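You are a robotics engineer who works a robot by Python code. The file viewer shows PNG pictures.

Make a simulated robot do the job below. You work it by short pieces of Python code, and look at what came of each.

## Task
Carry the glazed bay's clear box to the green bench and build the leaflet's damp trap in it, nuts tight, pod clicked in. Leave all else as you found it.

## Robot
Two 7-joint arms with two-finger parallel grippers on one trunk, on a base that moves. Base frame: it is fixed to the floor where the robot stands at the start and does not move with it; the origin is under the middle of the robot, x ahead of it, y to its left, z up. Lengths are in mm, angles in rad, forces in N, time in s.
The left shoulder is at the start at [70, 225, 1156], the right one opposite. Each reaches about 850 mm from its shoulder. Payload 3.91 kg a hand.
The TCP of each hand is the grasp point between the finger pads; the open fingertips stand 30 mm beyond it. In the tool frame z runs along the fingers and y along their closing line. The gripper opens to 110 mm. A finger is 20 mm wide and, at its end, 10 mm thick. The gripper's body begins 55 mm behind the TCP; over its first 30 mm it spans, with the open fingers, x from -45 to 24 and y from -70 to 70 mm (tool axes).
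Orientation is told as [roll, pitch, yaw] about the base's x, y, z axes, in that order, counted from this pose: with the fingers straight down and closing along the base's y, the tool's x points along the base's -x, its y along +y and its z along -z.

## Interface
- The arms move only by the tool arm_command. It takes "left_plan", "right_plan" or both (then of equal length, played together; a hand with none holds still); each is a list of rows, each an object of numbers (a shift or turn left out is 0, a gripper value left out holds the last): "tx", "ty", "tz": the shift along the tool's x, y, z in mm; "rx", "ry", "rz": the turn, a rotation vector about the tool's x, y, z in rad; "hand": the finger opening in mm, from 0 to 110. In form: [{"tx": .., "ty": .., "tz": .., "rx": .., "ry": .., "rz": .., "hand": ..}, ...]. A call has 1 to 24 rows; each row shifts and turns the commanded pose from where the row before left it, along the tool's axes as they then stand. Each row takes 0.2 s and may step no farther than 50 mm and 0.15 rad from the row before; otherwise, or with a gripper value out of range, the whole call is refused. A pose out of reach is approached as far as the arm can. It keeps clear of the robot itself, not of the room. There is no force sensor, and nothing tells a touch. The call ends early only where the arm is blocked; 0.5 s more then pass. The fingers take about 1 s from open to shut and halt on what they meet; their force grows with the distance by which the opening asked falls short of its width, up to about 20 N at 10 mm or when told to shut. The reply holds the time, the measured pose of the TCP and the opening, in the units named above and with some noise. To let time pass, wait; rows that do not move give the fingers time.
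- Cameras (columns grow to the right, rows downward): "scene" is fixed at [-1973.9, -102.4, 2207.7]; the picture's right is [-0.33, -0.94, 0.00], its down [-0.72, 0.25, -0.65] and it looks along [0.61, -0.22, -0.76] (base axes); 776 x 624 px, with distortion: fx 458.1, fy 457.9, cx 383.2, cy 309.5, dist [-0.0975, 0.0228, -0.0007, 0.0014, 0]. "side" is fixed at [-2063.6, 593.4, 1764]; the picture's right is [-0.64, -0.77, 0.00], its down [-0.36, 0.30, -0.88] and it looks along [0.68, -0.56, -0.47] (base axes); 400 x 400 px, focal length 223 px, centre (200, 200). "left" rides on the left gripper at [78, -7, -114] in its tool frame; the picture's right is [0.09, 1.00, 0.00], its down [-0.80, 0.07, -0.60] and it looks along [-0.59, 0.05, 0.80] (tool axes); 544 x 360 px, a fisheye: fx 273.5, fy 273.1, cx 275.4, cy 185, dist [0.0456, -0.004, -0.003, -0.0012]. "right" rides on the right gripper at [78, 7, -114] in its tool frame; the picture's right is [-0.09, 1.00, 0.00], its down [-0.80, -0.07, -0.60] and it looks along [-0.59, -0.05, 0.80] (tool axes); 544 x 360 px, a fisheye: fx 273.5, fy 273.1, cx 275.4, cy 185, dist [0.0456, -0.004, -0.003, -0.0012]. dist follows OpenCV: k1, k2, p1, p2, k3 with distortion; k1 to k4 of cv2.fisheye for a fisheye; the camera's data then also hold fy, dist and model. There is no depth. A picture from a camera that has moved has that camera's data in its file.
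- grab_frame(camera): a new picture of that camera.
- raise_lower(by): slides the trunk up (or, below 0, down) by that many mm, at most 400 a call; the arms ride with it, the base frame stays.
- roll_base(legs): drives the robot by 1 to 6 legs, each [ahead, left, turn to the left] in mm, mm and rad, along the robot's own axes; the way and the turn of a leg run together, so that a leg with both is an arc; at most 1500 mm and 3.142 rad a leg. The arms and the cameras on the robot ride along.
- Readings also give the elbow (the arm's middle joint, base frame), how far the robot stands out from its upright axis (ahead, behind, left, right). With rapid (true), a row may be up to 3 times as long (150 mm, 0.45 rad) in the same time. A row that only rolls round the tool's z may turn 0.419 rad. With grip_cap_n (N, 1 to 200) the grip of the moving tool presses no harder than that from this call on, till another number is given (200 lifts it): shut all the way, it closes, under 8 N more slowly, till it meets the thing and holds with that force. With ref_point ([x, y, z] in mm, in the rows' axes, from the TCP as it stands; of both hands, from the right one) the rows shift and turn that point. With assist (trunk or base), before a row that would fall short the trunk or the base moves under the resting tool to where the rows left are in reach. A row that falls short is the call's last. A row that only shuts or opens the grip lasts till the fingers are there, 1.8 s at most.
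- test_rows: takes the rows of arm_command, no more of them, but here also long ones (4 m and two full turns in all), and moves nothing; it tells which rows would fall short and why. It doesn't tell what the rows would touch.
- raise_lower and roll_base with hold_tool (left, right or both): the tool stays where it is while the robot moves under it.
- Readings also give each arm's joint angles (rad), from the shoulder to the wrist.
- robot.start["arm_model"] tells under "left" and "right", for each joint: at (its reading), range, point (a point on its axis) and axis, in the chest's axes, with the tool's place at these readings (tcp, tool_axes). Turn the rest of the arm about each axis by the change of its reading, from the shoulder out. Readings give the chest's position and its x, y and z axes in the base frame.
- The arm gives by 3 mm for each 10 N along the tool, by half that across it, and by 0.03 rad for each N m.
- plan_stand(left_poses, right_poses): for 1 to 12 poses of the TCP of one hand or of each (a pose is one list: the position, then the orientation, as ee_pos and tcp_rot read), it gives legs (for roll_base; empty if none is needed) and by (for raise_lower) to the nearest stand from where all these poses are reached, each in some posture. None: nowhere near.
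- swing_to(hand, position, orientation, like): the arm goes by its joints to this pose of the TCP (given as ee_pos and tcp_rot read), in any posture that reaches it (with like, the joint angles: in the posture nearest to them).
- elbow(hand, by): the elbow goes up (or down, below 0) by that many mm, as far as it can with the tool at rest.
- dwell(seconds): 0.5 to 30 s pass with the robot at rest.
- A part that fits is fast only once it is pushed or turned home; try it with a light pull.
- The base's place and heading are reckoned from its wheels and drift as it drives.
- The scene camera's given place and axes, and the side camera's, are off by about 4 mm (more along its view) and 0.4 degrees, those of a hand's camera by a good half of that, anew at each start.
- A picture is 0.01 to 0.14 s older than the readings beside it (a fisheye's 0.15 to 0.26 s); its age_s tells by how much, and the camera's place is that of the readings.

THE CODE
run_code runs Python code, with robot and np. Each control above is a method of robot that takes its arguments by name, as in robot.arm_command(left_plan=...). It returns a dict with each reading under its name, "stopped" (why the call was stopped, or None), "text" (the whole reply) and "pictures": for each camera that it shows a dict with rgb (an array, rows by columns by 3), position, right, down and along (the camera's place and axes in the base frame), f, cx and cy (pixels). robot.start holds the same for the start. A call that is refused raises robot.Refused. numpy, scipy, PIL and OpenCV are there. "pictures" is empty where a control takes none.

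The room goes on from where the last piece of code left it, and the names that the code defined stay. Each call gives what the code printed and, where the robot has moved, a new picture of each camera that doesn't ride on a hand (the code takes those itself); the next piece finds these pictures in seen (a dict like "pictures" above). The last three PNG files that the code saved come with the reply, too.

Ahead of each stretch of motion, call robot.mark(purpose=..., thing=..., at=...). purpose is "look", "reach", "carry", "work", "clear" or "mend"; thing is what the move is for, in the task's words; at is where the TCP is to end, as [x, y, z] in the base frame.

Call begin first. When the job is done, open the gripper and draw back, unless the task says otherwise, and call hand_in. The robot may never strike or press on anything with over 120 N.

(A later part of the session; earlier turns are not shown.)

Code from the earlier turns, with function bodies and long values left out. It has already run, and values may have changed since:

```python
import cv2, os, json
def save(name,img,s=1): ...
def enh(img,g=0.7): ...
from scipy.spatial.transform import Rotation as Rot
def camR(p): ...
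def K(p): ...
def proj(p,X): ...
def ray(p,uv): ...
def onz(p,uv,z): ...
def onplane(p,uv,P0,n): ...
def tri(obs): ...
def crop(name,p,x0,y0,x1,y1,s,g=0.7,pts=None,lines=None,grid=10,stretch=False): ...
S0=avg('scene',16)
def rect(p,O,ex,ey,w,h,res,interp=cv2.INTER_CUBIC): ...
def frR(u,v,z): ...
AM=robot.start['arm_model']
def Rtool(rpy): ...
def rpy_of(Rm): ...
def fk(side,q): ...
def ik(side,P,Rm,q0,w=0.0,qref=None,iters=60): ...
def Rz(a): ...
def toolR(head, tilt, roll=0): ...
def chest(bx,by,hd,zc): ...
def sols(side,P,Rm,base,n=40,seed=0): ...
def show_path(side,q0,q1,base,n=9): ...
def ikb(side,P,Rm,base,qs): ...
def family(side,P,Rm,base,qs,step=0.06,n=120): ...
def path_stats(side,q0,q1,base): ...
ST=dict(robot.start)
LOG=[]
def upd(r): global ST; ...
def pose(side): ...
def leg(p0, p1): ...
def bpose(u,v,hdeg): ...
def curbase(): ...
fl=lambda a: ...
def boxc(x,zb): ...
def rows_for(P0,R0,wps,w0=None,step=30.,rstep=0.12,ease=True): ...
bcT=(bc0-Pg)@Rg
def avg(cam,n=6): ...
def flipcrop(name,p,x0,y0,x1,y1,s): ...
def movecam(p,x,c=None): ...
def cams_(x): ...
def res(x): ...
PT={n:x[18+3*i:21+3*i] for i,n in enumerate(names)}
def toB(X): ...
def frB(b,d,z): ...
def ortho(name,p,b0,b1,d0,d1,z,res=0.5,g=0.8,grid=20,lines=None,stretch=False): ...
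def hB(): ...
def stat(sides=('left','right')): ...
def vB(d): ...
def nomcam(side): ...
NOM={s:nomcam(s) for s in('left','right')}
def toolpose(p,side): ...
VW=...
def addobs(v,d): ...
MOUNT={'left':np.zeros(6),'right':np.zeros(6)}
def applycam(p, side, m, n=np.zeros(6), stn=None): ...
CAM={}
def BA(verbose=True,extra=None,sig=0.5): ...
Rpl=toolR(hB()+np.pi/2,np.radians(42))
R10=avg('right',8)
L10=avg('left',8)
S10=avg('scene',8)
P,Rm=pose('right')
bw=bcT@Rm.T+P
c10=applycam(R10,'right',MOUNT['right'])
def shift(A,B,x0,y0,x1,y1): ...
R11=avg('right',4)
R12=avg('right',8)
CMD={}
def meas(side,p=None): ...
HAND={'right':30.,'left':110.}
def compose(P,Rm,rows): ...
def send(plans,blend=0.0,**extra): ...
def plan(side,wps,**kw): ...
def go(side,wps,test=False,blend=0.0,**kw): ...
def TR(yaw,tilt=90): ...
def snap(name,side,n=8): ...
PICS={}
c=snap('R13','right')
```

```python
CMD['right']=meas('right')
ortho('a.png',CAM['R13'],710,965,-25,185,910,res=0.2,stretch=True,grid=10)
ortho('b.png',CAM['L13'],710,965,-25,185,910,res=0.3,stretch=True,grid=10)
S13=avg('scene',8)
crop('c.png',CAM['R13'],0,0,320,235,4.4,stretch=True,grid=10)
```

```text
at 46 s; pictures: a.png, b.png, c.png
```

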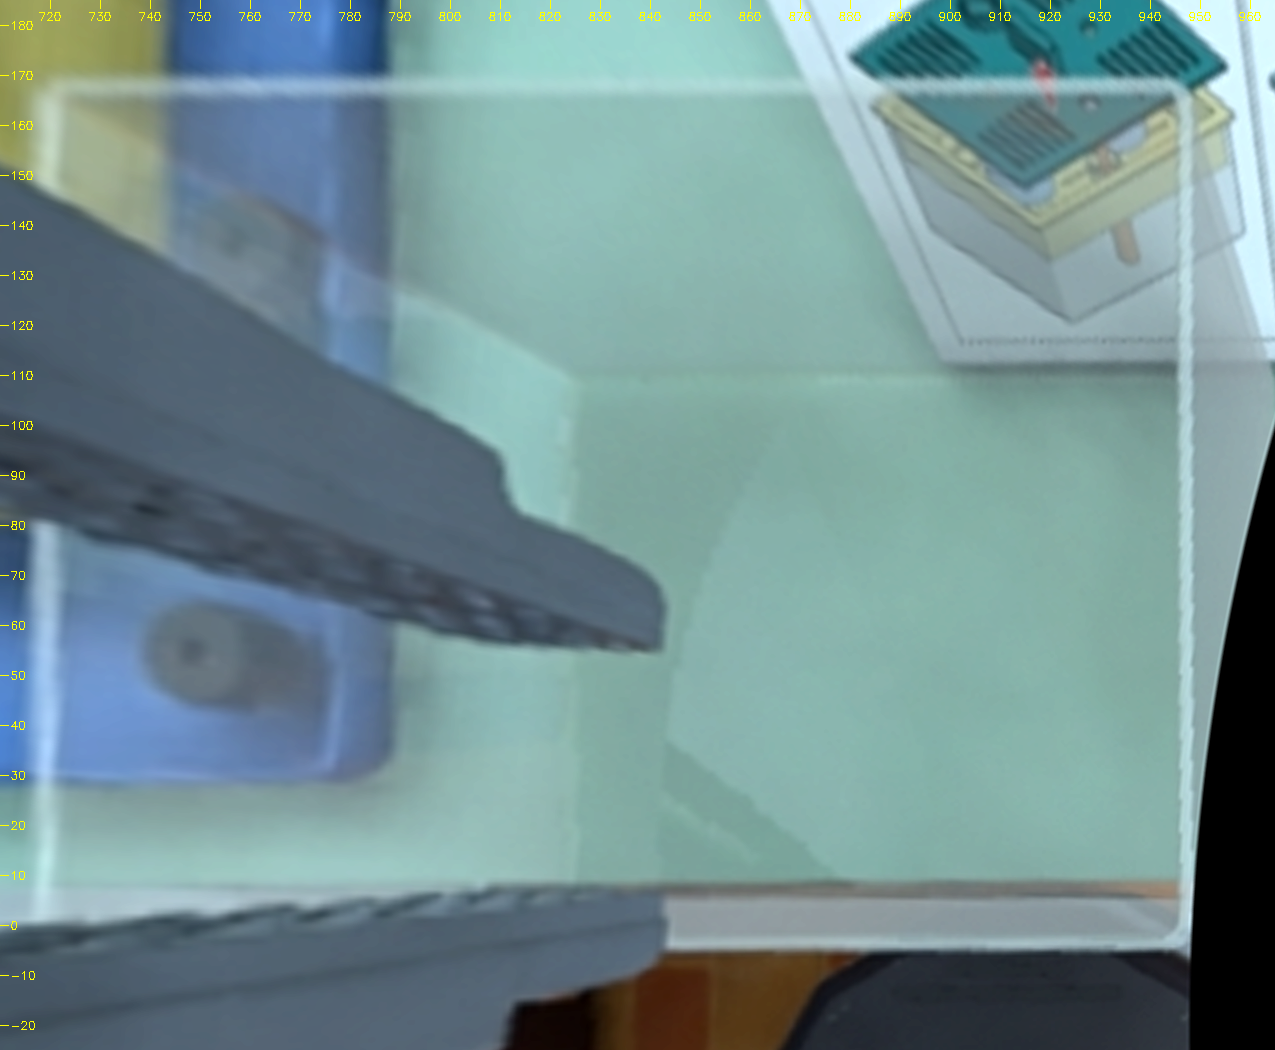

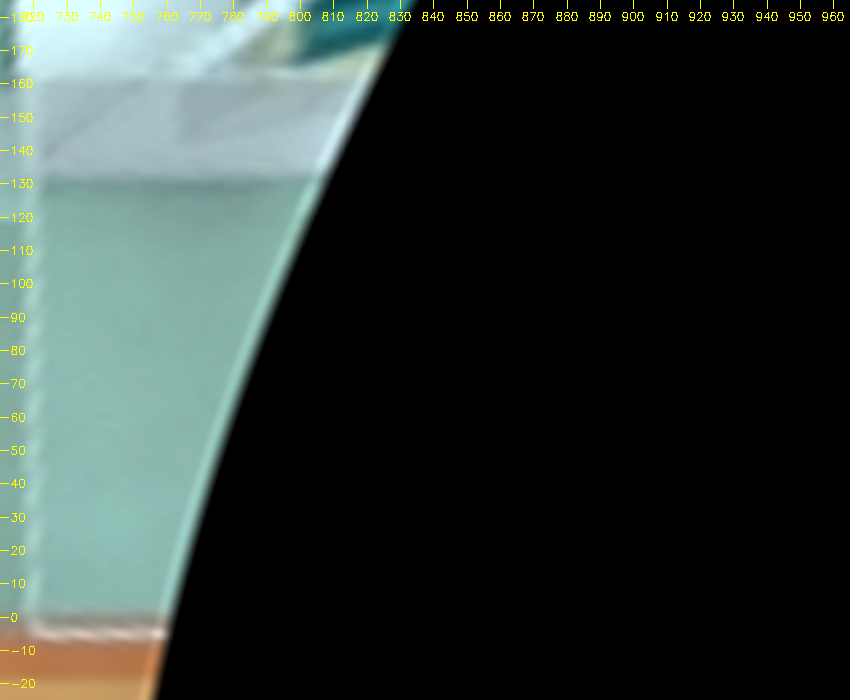

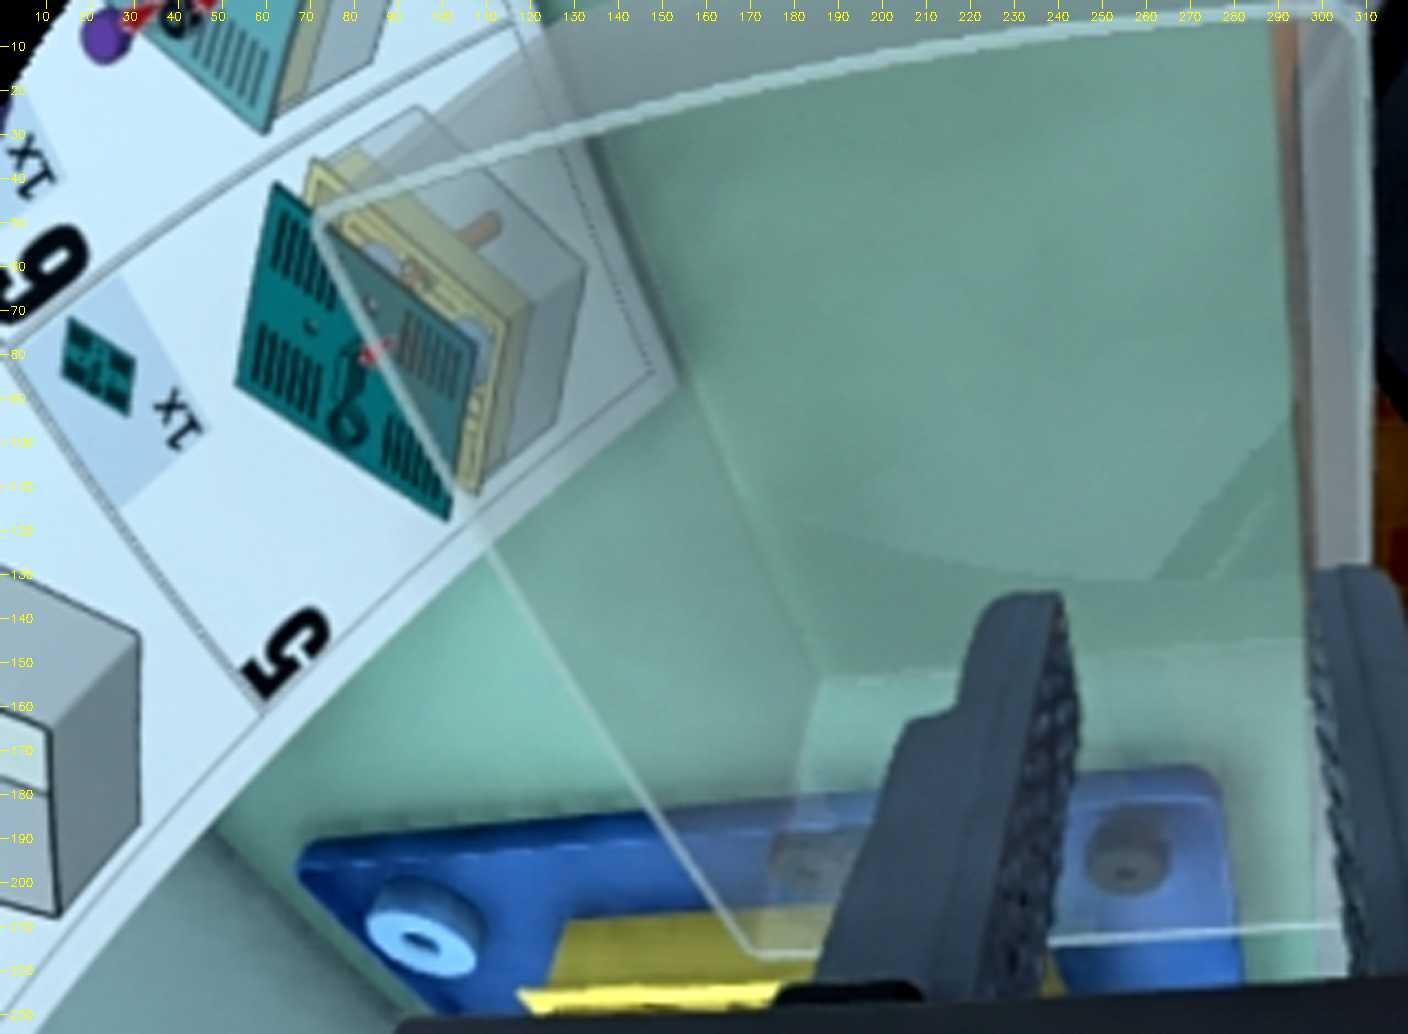

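```python
robot.mark(purpose='reach',thing='yellow basket',at=fl(frB(520,171,846)))
go('right',[(frB(665,160,1000),TR(90,90),34)],step=35,blend=0.3); stat(['right'])
c=snap('R14','right')
crop('a.png',c,0,0,544,260,2.6,g=0.85,grid=20,pts=list(PT.values()))
go('right',[(frB(545,171,950),TR(90,90),34)],step=30,blend=0.3); stat(['right'])
c=snap('R15','right')
crop('b.png',c,0,0,544,260,2.6,g=0.85,grid=20,pts=list(PT.values()))
```

```text
right 8 rows; at [715.2 124.5 999. ] err [ 50.2 -35.5  -1. ] [ 0.24  3.84 -0.17] w 33.9
t 48.1 base [ 613.88 -304.98] 0.4 chest z 1245.2
right tcp [715.5 124.8 999.2] rpy [-0.2 -3.8 89.8] w 33.9 elb [ 984.    6. 1348.] q [-1.14  2.56  1.13  1.99 -1.18  0.25  1.39]
right 5 rows; at [714.1 125.7 999. ] err [169.1 -45.3  49. ] [ 0.11  3.82 -0.2 ] w 33.9
t 49.4 base [ 613.94 -304.9 ] 0.4 chest z 1244.2
right tcp [714.1 125.7 999.1] rpy [-0.1 -3.8 89.8] w 33.9 elb [ 984.    6. 1348.] q [-1.14  2.56  1.13  1.98 -1.18  0.26  1.39]
at 49 s; pictures: scene, side, a.png, b.png
```

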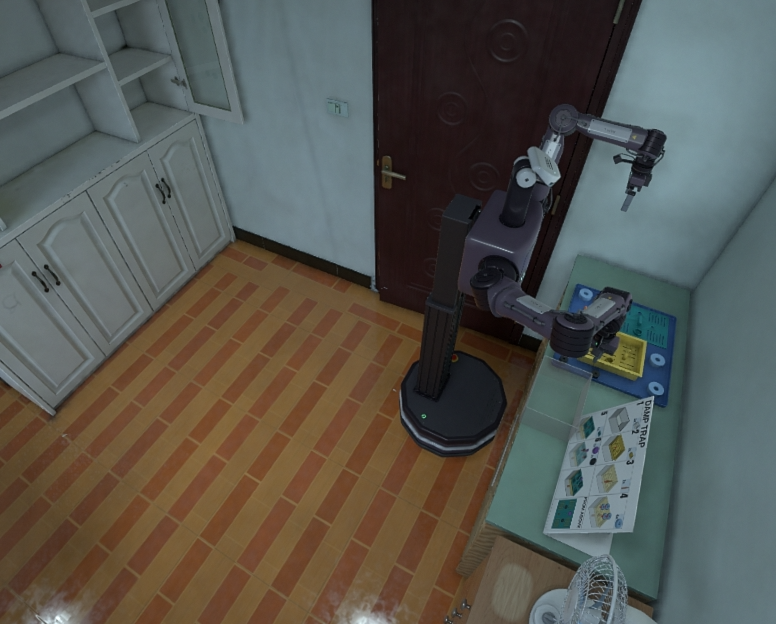

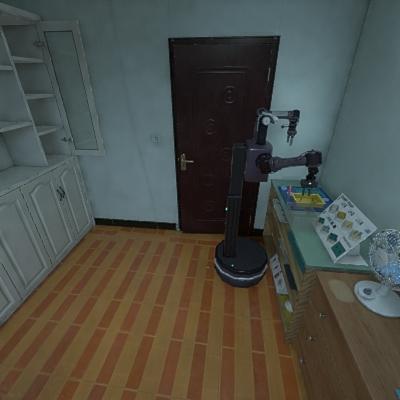

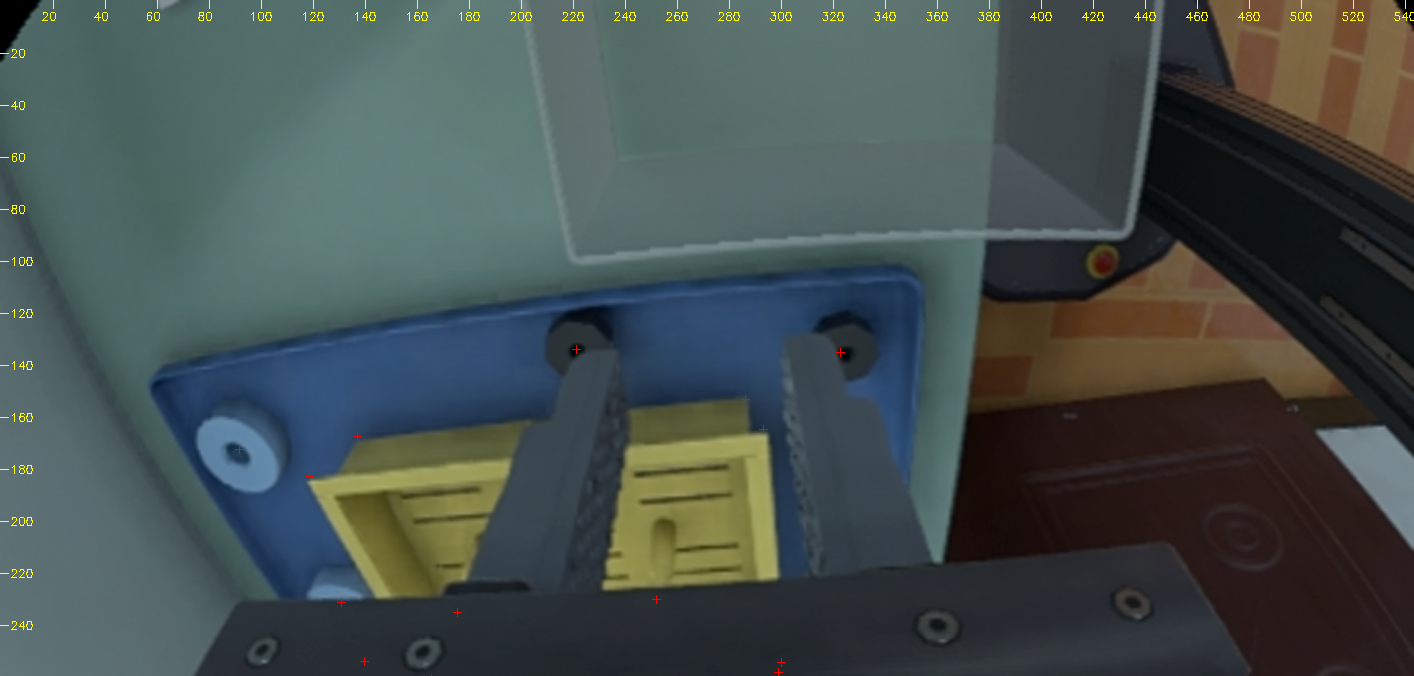

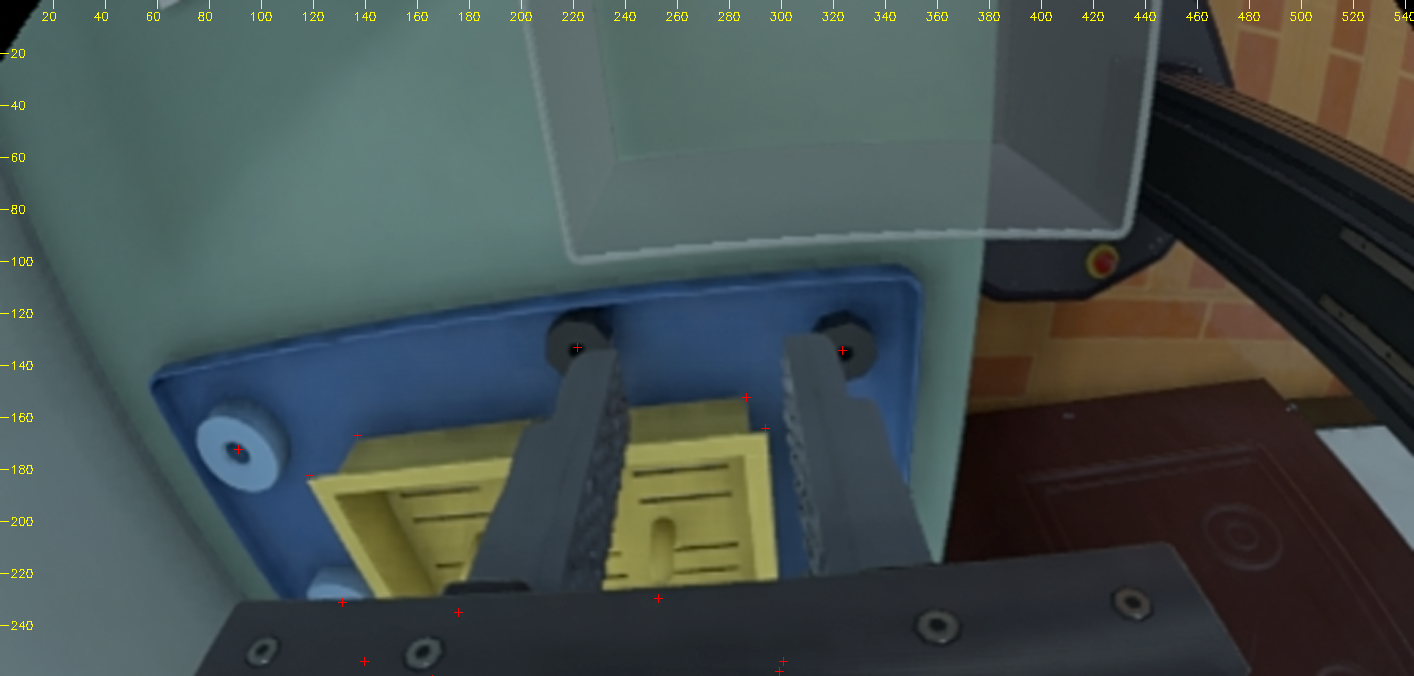

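```python
print(LOG[-1]['text'][:400]); print(LOG[-2]['text'][:300])
CMD['right']=meas('right')
def simrows(side,q,P0,R0,rows,base):
    c,Rc=chest(*base); p,Rm,_,_=fk(side,q); P=Rc@p+c; Rm=Rc@Rm; out=[]
    for r in rows:
        for k in range(2):
            P,Rm=compose(P,Rm,[{a:b/2 for a,b in r.items()}]); q,ok=ik(side,Rc.T@(P-c),Rc.T@Rm,q,iters=25)
        out.append((q.copy(),ok))
        if not ok: break
    return out
base=curbase()
Pa,Ra=frB(888.9,25.2,997.2),TR(90,75)
for q,ok in simrows('right',np.array([-0.66,1.61,0.68,2.33,-1.37,0.22,0.81]),Pa,Ra,rows_for(Pa,Ra,[(frB(665,160,1000),TR(90,90),None)],step=35),base): print(q,ok)
def best(side,P,Rm,zc,bb=None,show=False):
    b=list(curbase()); b[3]=zc
    if bb is not None: b[:2]=frB(bb[0],bb[1],0)[:2]
    lo,hi=np.array(AM[side]['range']).T; out=[]
    for qs in([0.6,0.6,-0.3,1.5,-0.9,-0.8,0.5],[0.5,0.1,0.2,1.4,-0.2,-1.4,0],[1.5,0.9,-1.5,1.5,-0.9,0,1.5]):
        c,Rc=chest(*b); q,ok=ik(side,Rc.T@(P-c),Rc.T@Rm,qs)
        if ok: out=family(side,P,Rm,b,q,step=0.12,n=30); break
    out=[q for q in out if q[1]<1.3]
    if not out: return None
    m=[np.minimum(q-lo,hi-q)[:6].min() for q in out]; return out[int(np.argmax(m))],max(m)
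KP=[('right','post',(520,171,846),90),('right','post up',(520,171,1010),90),('right','boxL',(778,82,910),0),('right','boxL up',(778,82,1010),0),('right','boxR',(888,82,930),0),('right','nut2',(646,192,835),90),('right','tab4',(609,406,835),0),('right','tab2',(381,109,835),0),
('left','lid',(304,309,845),0),('left','boxC',(833,82,950),0),('left','pod',(833,140,945),0),('left','tab1',(259,80,835),0),('left','tab3',(479,396,835),0),('left','float',(458,79,925),0)]
for zc in(1180,1245,1320):
    print(zc)
    for s,n,p,y in KP:
        r=best(s,frB(*p),TR(y),zc); print('  ',s,n,None if r is None else (r[0],round(r[1],2)))
```

```text
clock: 49.4
left_ee_pos: [-1122.5, -1311.4, 1259.2]
left_tcp_rot: [-0.002, 0.001, -2.506]
left_width: 110.0
left_joint angles: [0.037, 2.538, 0.002, 1.684, -1.47, 0.965, 1.721]
left_elbow: [-915.2, -1090.9, 1493.4]
right_ee_pos: [-1490.6, -895.9, 999.1]
right_tcp_rot: [-0.002, -0.067, -0.942]
right_width: 33.9
right_joint angles: [-1.141, 2.56, 1.126, 1.984, -1.178, 0.255, 1.388]
right_elbow: [-15
clock: 48.1
left_ee_pos: [-1121.9, -1311.4, 1259.1]
left_tcp_rot: [-0.002, 0.001, -2.506]
left_width: 110.0
left_joint angles: [0.038, 2.538, 0.002, 1.686, -1.47, 0.965, 1.721]
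left_elbow: [-915.2, -1090.9, 1493.4]
right_ee_pos: [-1490.7, -894.3, 999.2]
right_tcp_rot: [-0.004, -0.067, -0.942]
right_
[-0.72  1.83  0.68  2.33 -1.21  0.24  0.96] True
[-0.79  2.02  0.73  2.3  -1.1   0.25  1.1 ] True
[-0.86  2.19  0.79  2.25 -1.04  0.26  1.21] True
[-0.91  2.34  0.85  2.19 -1.01  0.27  1.3 ] True
[-0.96  2.48  0.9   2.1  -1.    0.29  1.37] True
[-1.1   2.56  1.07  1.99 -1.13  0.27  1.38] True
[-1.14  2.56  1.13  1.97 -1.16  0.25  1.37] False
1180
   right post (array([ 1.69, -0.16, -2.02,  1.21, -1.18,  0.28,  1.41]), np.float64(0.24))
   right post up (array([ 2.13, -0.15, -2.01,  1.32, -1.19,  0.67,  1.48]), np.float64(0.25))
   right boxL (array([ 2.13,  0.7 , -2.24,  2.18, -1.1 ,  0.19,  2.96]), np.float64(0.32))
   right boxL up (array([ 2.44,  0.7 , -2.23,  2.21, -1.17,  0.49,  2.97]), np.float64(0.3))
   right boxR (array([ 2.28,  1.08, -2.35,  2.18, -1.28,  0.18,  2.58]), np.float64(0.18))
   right nut2 (array([ 1.76,  0.17, -2.13,  1.48, -1.07,  0.23,  1.32]), np.float64(0.4))
   right tab4 None
   right tab2 None
   left lid (array([ 0.65,  0.09,  0.12,  1.2 , -0.01, -1.85, -0.14]), np.float64(0.16))
   left boxC None
   left pod None
   left tab1 (array([ 1.95,  1.27, -2.31,  1.99, -1.18, -0.04,  2.24]), np.float64(0.25))
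   left tab3 (array([ 1.14, -0.11, -0.07,  0.35, -0.2 , -1.49,  0.32]), np.float64(0.29))
   left float (array([ 2.09,  0.69, -2.13,  2.18, -1.17,  0.21,  2.98]), np.float64(0.29))
1245
   right post (array([ 1.48, -0.18, -1.96,  1.06, -1.2 ,  0.1 ,  1.28]), np.float64(0.22))
   right post up (array([ 1.97, -0.15, -2.02,  1.32, -1.17,  0.51,  1.49]), np.float64(0.25))
   right boxL (array([ 1.89,  0.7 , -2.21,  2.1 , -1.08,  0.  ,  2.89]), np.float64(0.35))
   right boxL up (array([ 2.21,  0.72, -2.2 ,  2.2 , -1.16,  0.28,  2.96]), np.float64(0.31))
   right boxR (array([ 2.  ,  1.09, -2.27,  2.12, -1.21,  0.01,  2.54]), np.float64(0.26))
   right nut2 (array([ 1.6 ,  0.14, -2.15,  1.36, -1.02,  0.15,  1.26]), np.float64(0.42))
   right tab4 None
   right tab2 None
   left lid (array([ 0.75,  0.16,  0.24,  0.83, -1.06, -1.62,  0.78]), np.float64(0.39))
   left boxC None
   left pod None
   left tab1 (array([ 1.57,  1.23, -2.09,  1.88, -1.07, -0.15,  2.17]), np.float64(0.39))
   left tab3 None
   left float (array([ 1.9 ,  0.66, -2.17,  2.11, -1.11,  0.04,  2.94]), np.float64(0.36))
1320
   right post (array([ 1.12, -0.21, -1.62,  0.73, -1.27, -0.32,  0.91]), np.float64(0.19))
   right post up (array([ 1.74, -0.15, -1.98,  1.24, -1.21,  0.3 ,  1.41]), np.float64(0.25))
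   right boxL (array([-0.18,  0.03, -0.17,  2.02, -0.02, -1.85,  0.2 ]), np.float64(0.16))
   right boxL up (array([ 1.95,  0.72, -2.19,  2.13, -1.12,  0.06,  2.91]), np.float64(0.35))
   right boxR (array([ 1.66,  1.07, -2.14,  2.  , -1.1 , -0.15,  2.45]), np.float64(0.36))
   right nut2 (array([ 1.36,  0.11, -2.07,  1.14, -1.02,  0.01,  1.09]), np.float64(0.45))
   right tab4 None
   right tab2 None
   left lid (array([ 0.73,  0.22,  0.01,  0.66, -0.78, -1.34,  0.6 ]), np.float64(0.62))
   left boxC None
   left pod None
   left tab1 (array([ 1.29,  1.13, -1.99,  1.7 , -0.91, -0.2 ,  2.09]), np.float64(0.56))
   left tab3 None
   left float (array([-0.15,  0.04, -0.24,  2.04,  0.03, -1.89,  0.21]), np.float64(0.12))
at 49 s; pictures: none, as the robot has not moved
```

```python
def best2(side,P,Rm,b):
    lo,hi=np.array(AM[side]['range']).T; c,Rc=chest(*b); out=[]
    for q7 in(1.8,0,-1.8):
        q,ok=ik(side,Rc.T@(P-c),Rc.T@Rm,[1.6,0.4,-2.0,1.4,-1.0,0,q7])
        if ok: out=family(side,P,Rm,b,q,step=0.15,n=16); break
    out=[q for q in out if q[1]<1.4]
    if not out: return None
    m=[np.minimum(q-lo,hi-q)[:6].min() for q in out]; return out[int(np.argmax(m))].round(2),round(float(max(m)),2)
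KP=[('post',(520,171,846),-90,90),('boxL',(778,82,910),-180,90),('boxL up',(778,82,1000),-180,90),('boxR',(888,82,900),-180,90),('boxR up',(888,82,1010),-180,90),('tube up',(833,25,1080),-180,90),('nut2',(646,192,835),-90,90),
('lid',(304,309,845),-270,90),('podseat',(833,140,945),-180,90),('tab1',(259,80,835),-90,90),('tab3',(479,396,835),0,70),('tab4',(609,406,835),0,70),('float',(458,79,925),-90,90)]
h=curbase()[2]
for bb,zc in((780,1245),(820,1245),(800,1190)):
    t=frB(bb,-292,0); b=(t[0],t[1],h,zc); print(bb,zc)
    for n,p,y,tl in KP: print('  ',n,best2('left',frB(*p),TR(y,tl),b))
```

```text
780 1245
   post (array([ 1.62,  0.83, -2.1 ,  1.69, -1.08, -0.02,  0.85]), 0.39)
   boxL (array([ 1.87,  0.11, -2.12,  1.89, -0.99,  0.14,  0.15]), 0.44)
   boxL up (array([ 2.18,  0.13, -2.1 ,  1.99, -0.93,  0.39,  0.24]), 0.46)
   boxR (array([ 1.68, -0.18, -1.95,  1.52, -1.17,  0.13,  0.12]), 0.23)
   boxR up (array([ 2.02, -0.14, -1.89,  1.64, -1.15,  0.42,  0.23]), 0.26)
   tube up (array([ 2.37,  0.05, -1.89,  2.02, -0.95,  0.6 ,  0.46]), 0.45)
   nut2 (array([ 1.6 ,  0.44, -2.11,  1.55, -1.04,  0.04,  1.11]), 0.43)
   lid (array([ 1.46,  0.51, -2.41,  0.47, -0.96,  0.7 , -2.92]), 0.16)
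   podseat (array([ 1.87, -0.03, -2.03,  1.57, -1.1 ,  0.3 ,  0.02]), 0.37)
   tab1 None
   tab3 (array([ 1.38,  0.49, -1.87,  0.79, -0.85,  0.02,  1.94]), 0.62)
   tab4 (array([ 0.93,  0.2 , -0.62,  0.71, -0.86, -0.92,  1.21]), 0.6)
   float (array([ 2.02,  1.24, -2.3 ,  2.12, -1.24, -0.03,  0.81]), 0.22)
820 1245
   post (array([ 1.64,  0.91, -2.13,  1.67, -1.06, -0.01,  0.74]), 0.4)
   boxL (array([ 1.89,  0.24, -2.16,  1.97, -0.98,  0.1 ,  0.1 ]), 0.41)
   boxL up (array([ 2.13,  0.29, -2.08,  2.07, -1.03,  0.32,  0.15]), 0.44)
   boxR (array([ 1.76, -0.07, -2.03,  1.67, -1.08,  0.14,  0.16]), 0.33)
   boxR up (array([ 2.1 , -0.04, -1.97,  1.79, -1.04,  0.43,  0.26]), 0.36)
   tube up (array([ 2.31,  0.19, -1.86,  2.12, -1.05,  0.55,  0.4 ]), 0.39)
   nut2 (array([ 1.62,  0.54, -2.14,  1.58, -1.02,  0.04,  1.03]), 0.42)
   lid None
   podseat (array([ 1.94,  0.06, -2.12,  1.7 , -1.  ,  0.31,  0.04]), 0.44)
   tab1 None
   tab3 (array([ 1.38,  0.53, -1.88,  0.74, -0.83,  0.09,  1.88]), 0.64)
   tab4 (array([ 0.86,  0.23, -0.44,  0.76, -0.81, -1.  ,  1.02]), 0.63)
   float (array([ 2.05,  1.35, -2.32,  2.06, -1.28, -0.03,  0.66]), 0.18)
800 1190
   post (array([ 1.81,  0.89, -2.17,  1.78, -1.14,  0.07,  0.85]), 0.33)
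   boxL (array([ 2.06,  0.19, -2.11,  2.  , -0.98,  0.26,  0.18]), 0.45)
   boxL up (array([ 2.36,  0.21, -2.11,  2.05, -0.91,  0.53,  0.24]), 0.46)
   boxR (array([ 1.85, -0.1 , -1.93,  1.66, -1.16,  0.25,  0.18]), 0.3)
   boxR up (array([ 2.19, -0.06, -1.88,  1.73, -1.12,  0.56,  0.24]), 0.34)
   tube up (array([ 2.47,  0.16, -1.83,  2.04, -1.02,  0.74,  0.41]), 0.45)
   nut2 (array([ 1.77,  0.51, -2.17,  1.67, -1.06,  0.13,  1.14]), 0.4)
   lid (array([ 1.6 ,  0.56, -2.48,  0.55, -1.03,  0.75, -2.95]), 0.08)
   podseat (array([ 2.09,  0.02, -2.1 ,  1.7 , -0.99,  0.46,  0.1 ]), 0.42)
   tab1 None
   tab3 (array([ 1.53,  0.57, -1.96,  0.91, -0.89,  0.09,  2.  ]), 0.57)
   tab4 (array([ 1.55,  0.31, -2.02,  0.88, -0.92,  0.06,  2.24]), 0.55)
   float (array([ 2.34,  1.29, -2.45,  2.15, -1.36,  0.1 ,  0.77]), 0.11)
at 49 s; pictures: none, as the robot has not moved
```

```python
def sim(side,wps,**kw):
    rows=plan(side,wps,**kw); out=simrows(side,np.array(ST[side+'_joint angles']),*CMD[side],rows,curbase()); lo,hi=np.array(AM[side]['range']).T
    Q=np.array([o[0] for o in out]); c,Rc=chest(*curbase())
    print('sim',len(out),'/',len(rows),'ok' if out[-1][1] else 'FAIL','end',Q[-1],'margin',np.minimum(Q-lo,hi-Q).min(0),'elb',toB(Rc@fk(side,Q[-1])[2][3]+c).round())
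    return Q
def go(side,wps,test=False,blend=0.0,**kw):
    extra={k:kw.pop(k) for k in list(kw) if k in('grip_cap_n','assist','rapid')}
    rows=plan(side,wps,**kw); t=robot.test_rows(**{side+'_plan':rows[:24]})['text']
    if test or not t.startswith('every row'):
        print(len(rows),t)
        if test: return
        raise RuntimeError('not in reach')
    return send({side:rows},blend=blend,**extra)
S15=avg('scene',8)
p0=np.array(ST['robot x, y, heading']); t=frB(775,-293,0)
l=leg(p0,np.array([t[0],t[1],p0[2]-np.radians(0.4)])); print(l)
robot.mark(purpose='reach',thing='yellow basket',at=fl(frB(520,171,846)))
r=upd(robot.roll_base(legs=[l])); stat()
CMD['right']=meas('right'); CMD['left']=meas('left')
c=snap('R16','right'); cl=snap('L16','left')
wp=[(frB(990,90,1000),TR(90,70),None),(frB(1070,70,965),TR(90,52),None)]
sim('right',wp); go('right',wp,test=True)
Pl=frB(495,171,1040); base=curbase(); q0=np.array(ST['left_joint angles']); cch,Rc=chest(*base)
F=family('left',Pl,TR(-90),base,[1.9,0.8,-2.1,1.7,-1.1,0.2,0.9])
def path_stats2(side,q0,q1,base):
    c,Rc=chest(*base); p0=fk(side,q0)[0]; p1=fk(side,q1)[0]; e=(p1-p0)/np.linalg.norm(p1-p0); D=[];T=[];E=[]
    for t in np.linspace(0,1,25):
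        p,Rm,pts,_=fk(side,q0+(q1-q0)*t); d=p-p0; D.append(np.linalg.norm(d-e*np.clip(d@e,0,np.linalg.norm(p1-p0)))); T.append(toB(Rc@p+c)); E.append(toB(Rc@pts[3]+c))
    return 'dev %d'%max(D),np.min(T,0).round(),np.max(T,0).round(),np.min(E,0).round()
for q in F[::6]: print(q,toB(Rc@fk('left',q)[2][3]+cch).round(),*path_stats2('left',q0,q,base))
crop('a.png',c,0,0,544,260,2.6,g=0.85,grid=20,pts=list(PT.values()))
crop('b.png',cl,0,0,544,260,2.6,g=0.85,grid=20,pts=list(PT.values()))
```

```text
[11.469019956403438, -161.09381907304663, -0.006981317007977328]
t 51.4 base [ 775.46 -295.79] -0.2 chest z 1244.2
left tcp [ 329.3   89.  1259.3] rpy [ 0.   0.1 -0.3] w 110.0 elb [ 379. -208. 1495.] q [ 0.04  2.54  0.    1.69 -1.47  0.96  1.72]
right tcp [883.  135.9 998.5] rpy [-0.1 -4.1 89.3] w 33.9 elb [1149.   18. 1346.] q [-1.14  2.56  1.13  1.99 -1.18  0.26  1.39]
sim 7 / 7 ok end [-1.12  1.55  0.92  2.02 -1.1   0.5   0.48] margin [0.03 0.17 1.46 0.31 0.32 1.51 1.69] elb [1299. -212. 1236.]
7 every row is in reach
[ 2.41  0.78 -2.51  1.9  -1.13  0.44  0.94] [ 347.  -63. 1399.] dev 149 [ 259.   30. 1010.] [ 539.  171. 1262.] [ 248. -293. 1242.]
[ 2.26  0.88 -2.28  1.87 -1.3   0.35  0.88] [ 327.  -58. 1364.] dev 154 [ 255.   26. 1012.] [ 513.  171. 1262.] [ 248. -292. 1243.]
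at 51 s; pictures: scene, side, a.png, b.png
```

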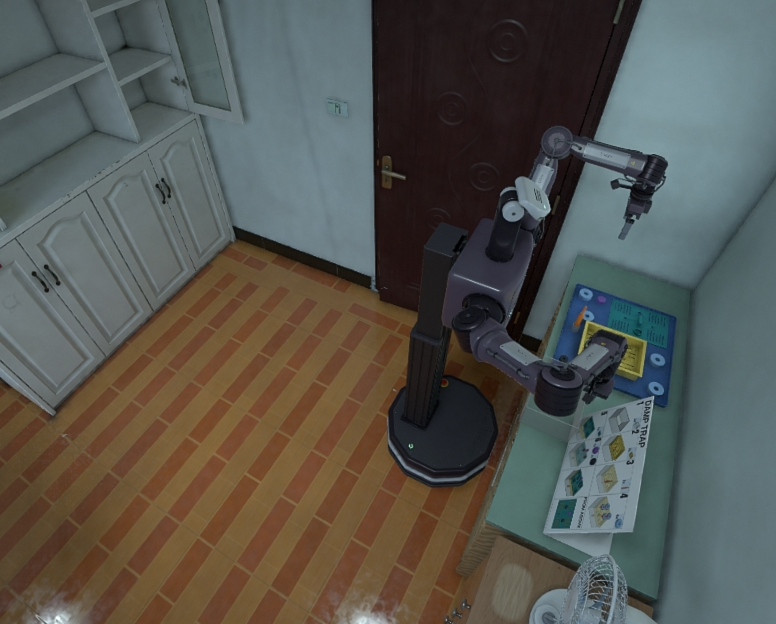

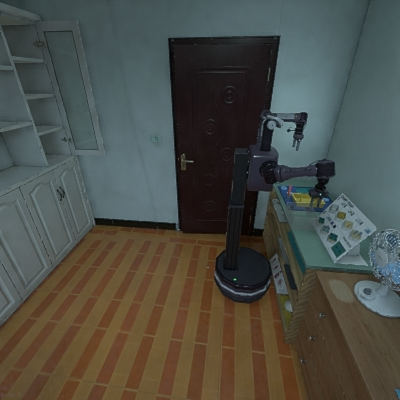

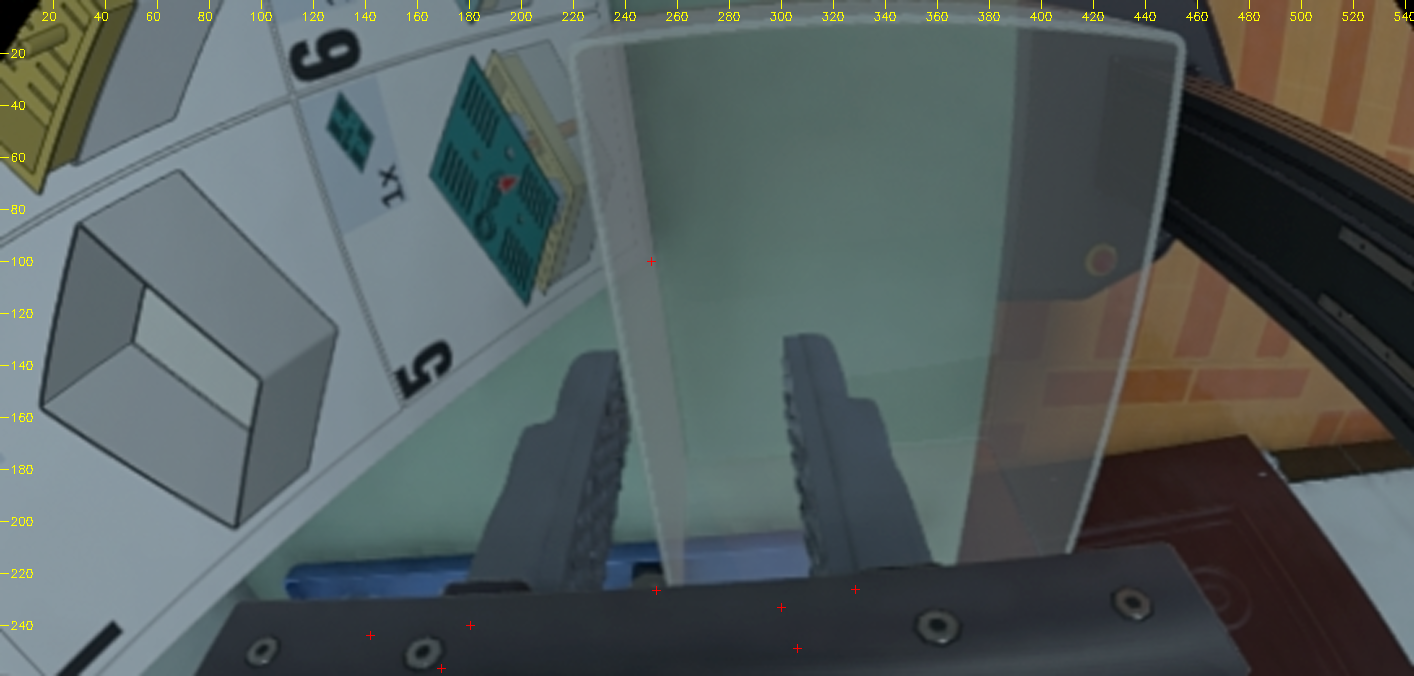

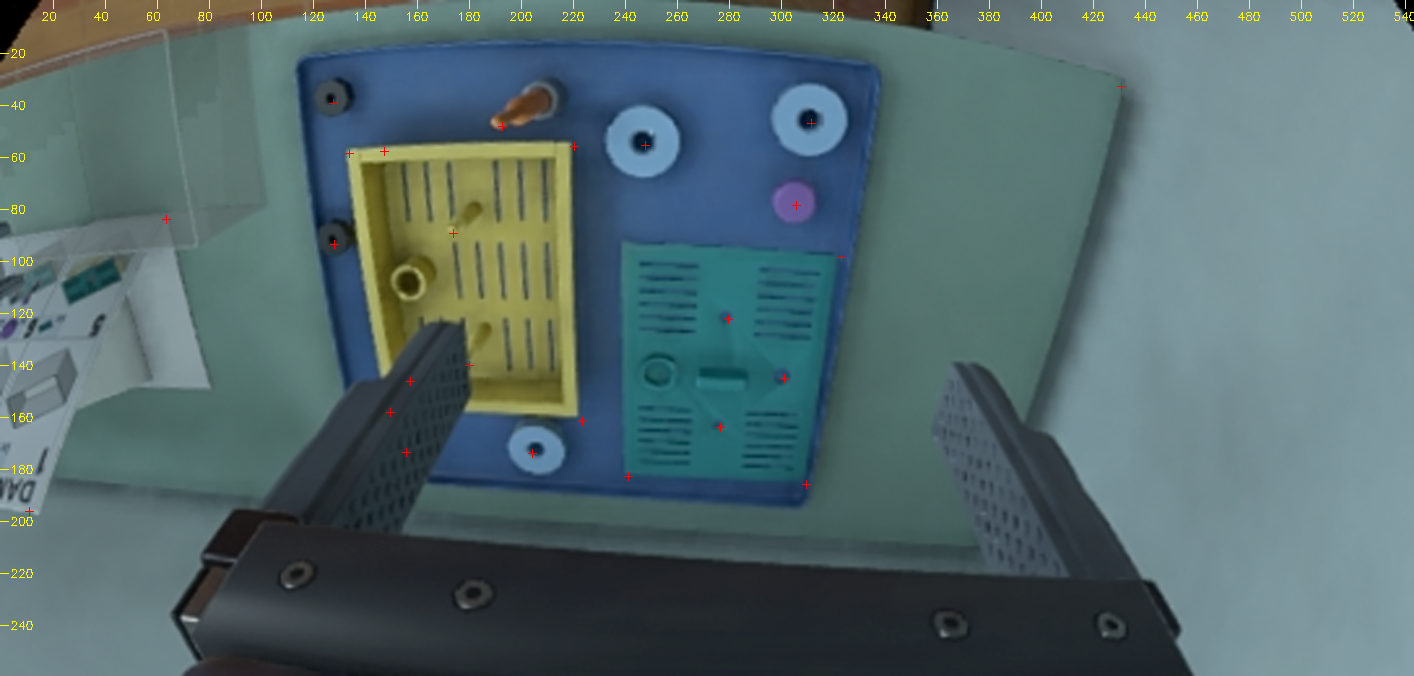

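```python
for v in VW.values():
    if v['h'] is not None: v['st']+=1
for n in('R13','L13','R14','R15'): PICS[n]['st']=1
robot.mark(purpose='clear',thing='clear box',at=fl(frB(1070,70,965)))
go('right',wp,blend=0.5)
c=snap('R17','right')
robot.mark(purpose='reach',thing='yellow basket',at=fl(frB(520,171,846)))
qq=F[3]
r=upd(robot.swing_to(hand='left',position=fl(Pl),orientation=fl(rpy_of(TR(-90))),like=fl(qq))); stat()
CMD['left']=(Pl,TR(-90))
cl=snap('L17','left')
crop('a.png',c,0,0,544,260,2.6,g=0.85,grid=20,pts=list(PT.values()))
crop('b.png',cl,0,0,544,260,2.6,g=0.85,grid=20,pts=list(PT.values()))
```

```text
right 7 rows; at [1068.5   70.5  967.2] err [-1.5  0.5  2.2] [ 0.27 -0.11 -0.21] w 33.9
t 59.3 base [ 775.46 -295.79] -0.2 chest z 1245.0
left tcp [ 494.2  171.8 1040.1] rpy [  0.1  -0.1 -90. ] w 110.0 elb [ 333.  -65. 1379.] q [ 2.35  0.85 -2.4   1.9  -1.23  0.39  0.9 ]
right tcp [1069.3   70.2  966.5] rpy [ -0.1 -37.9  90.1] w 33.9 elb [1302. -214. 1232.] q [-0.69  1.53  0.52  2.02 -1.14  0.49  0.48]
at 59 s; pictures: scene, side, a.png, b.png
```

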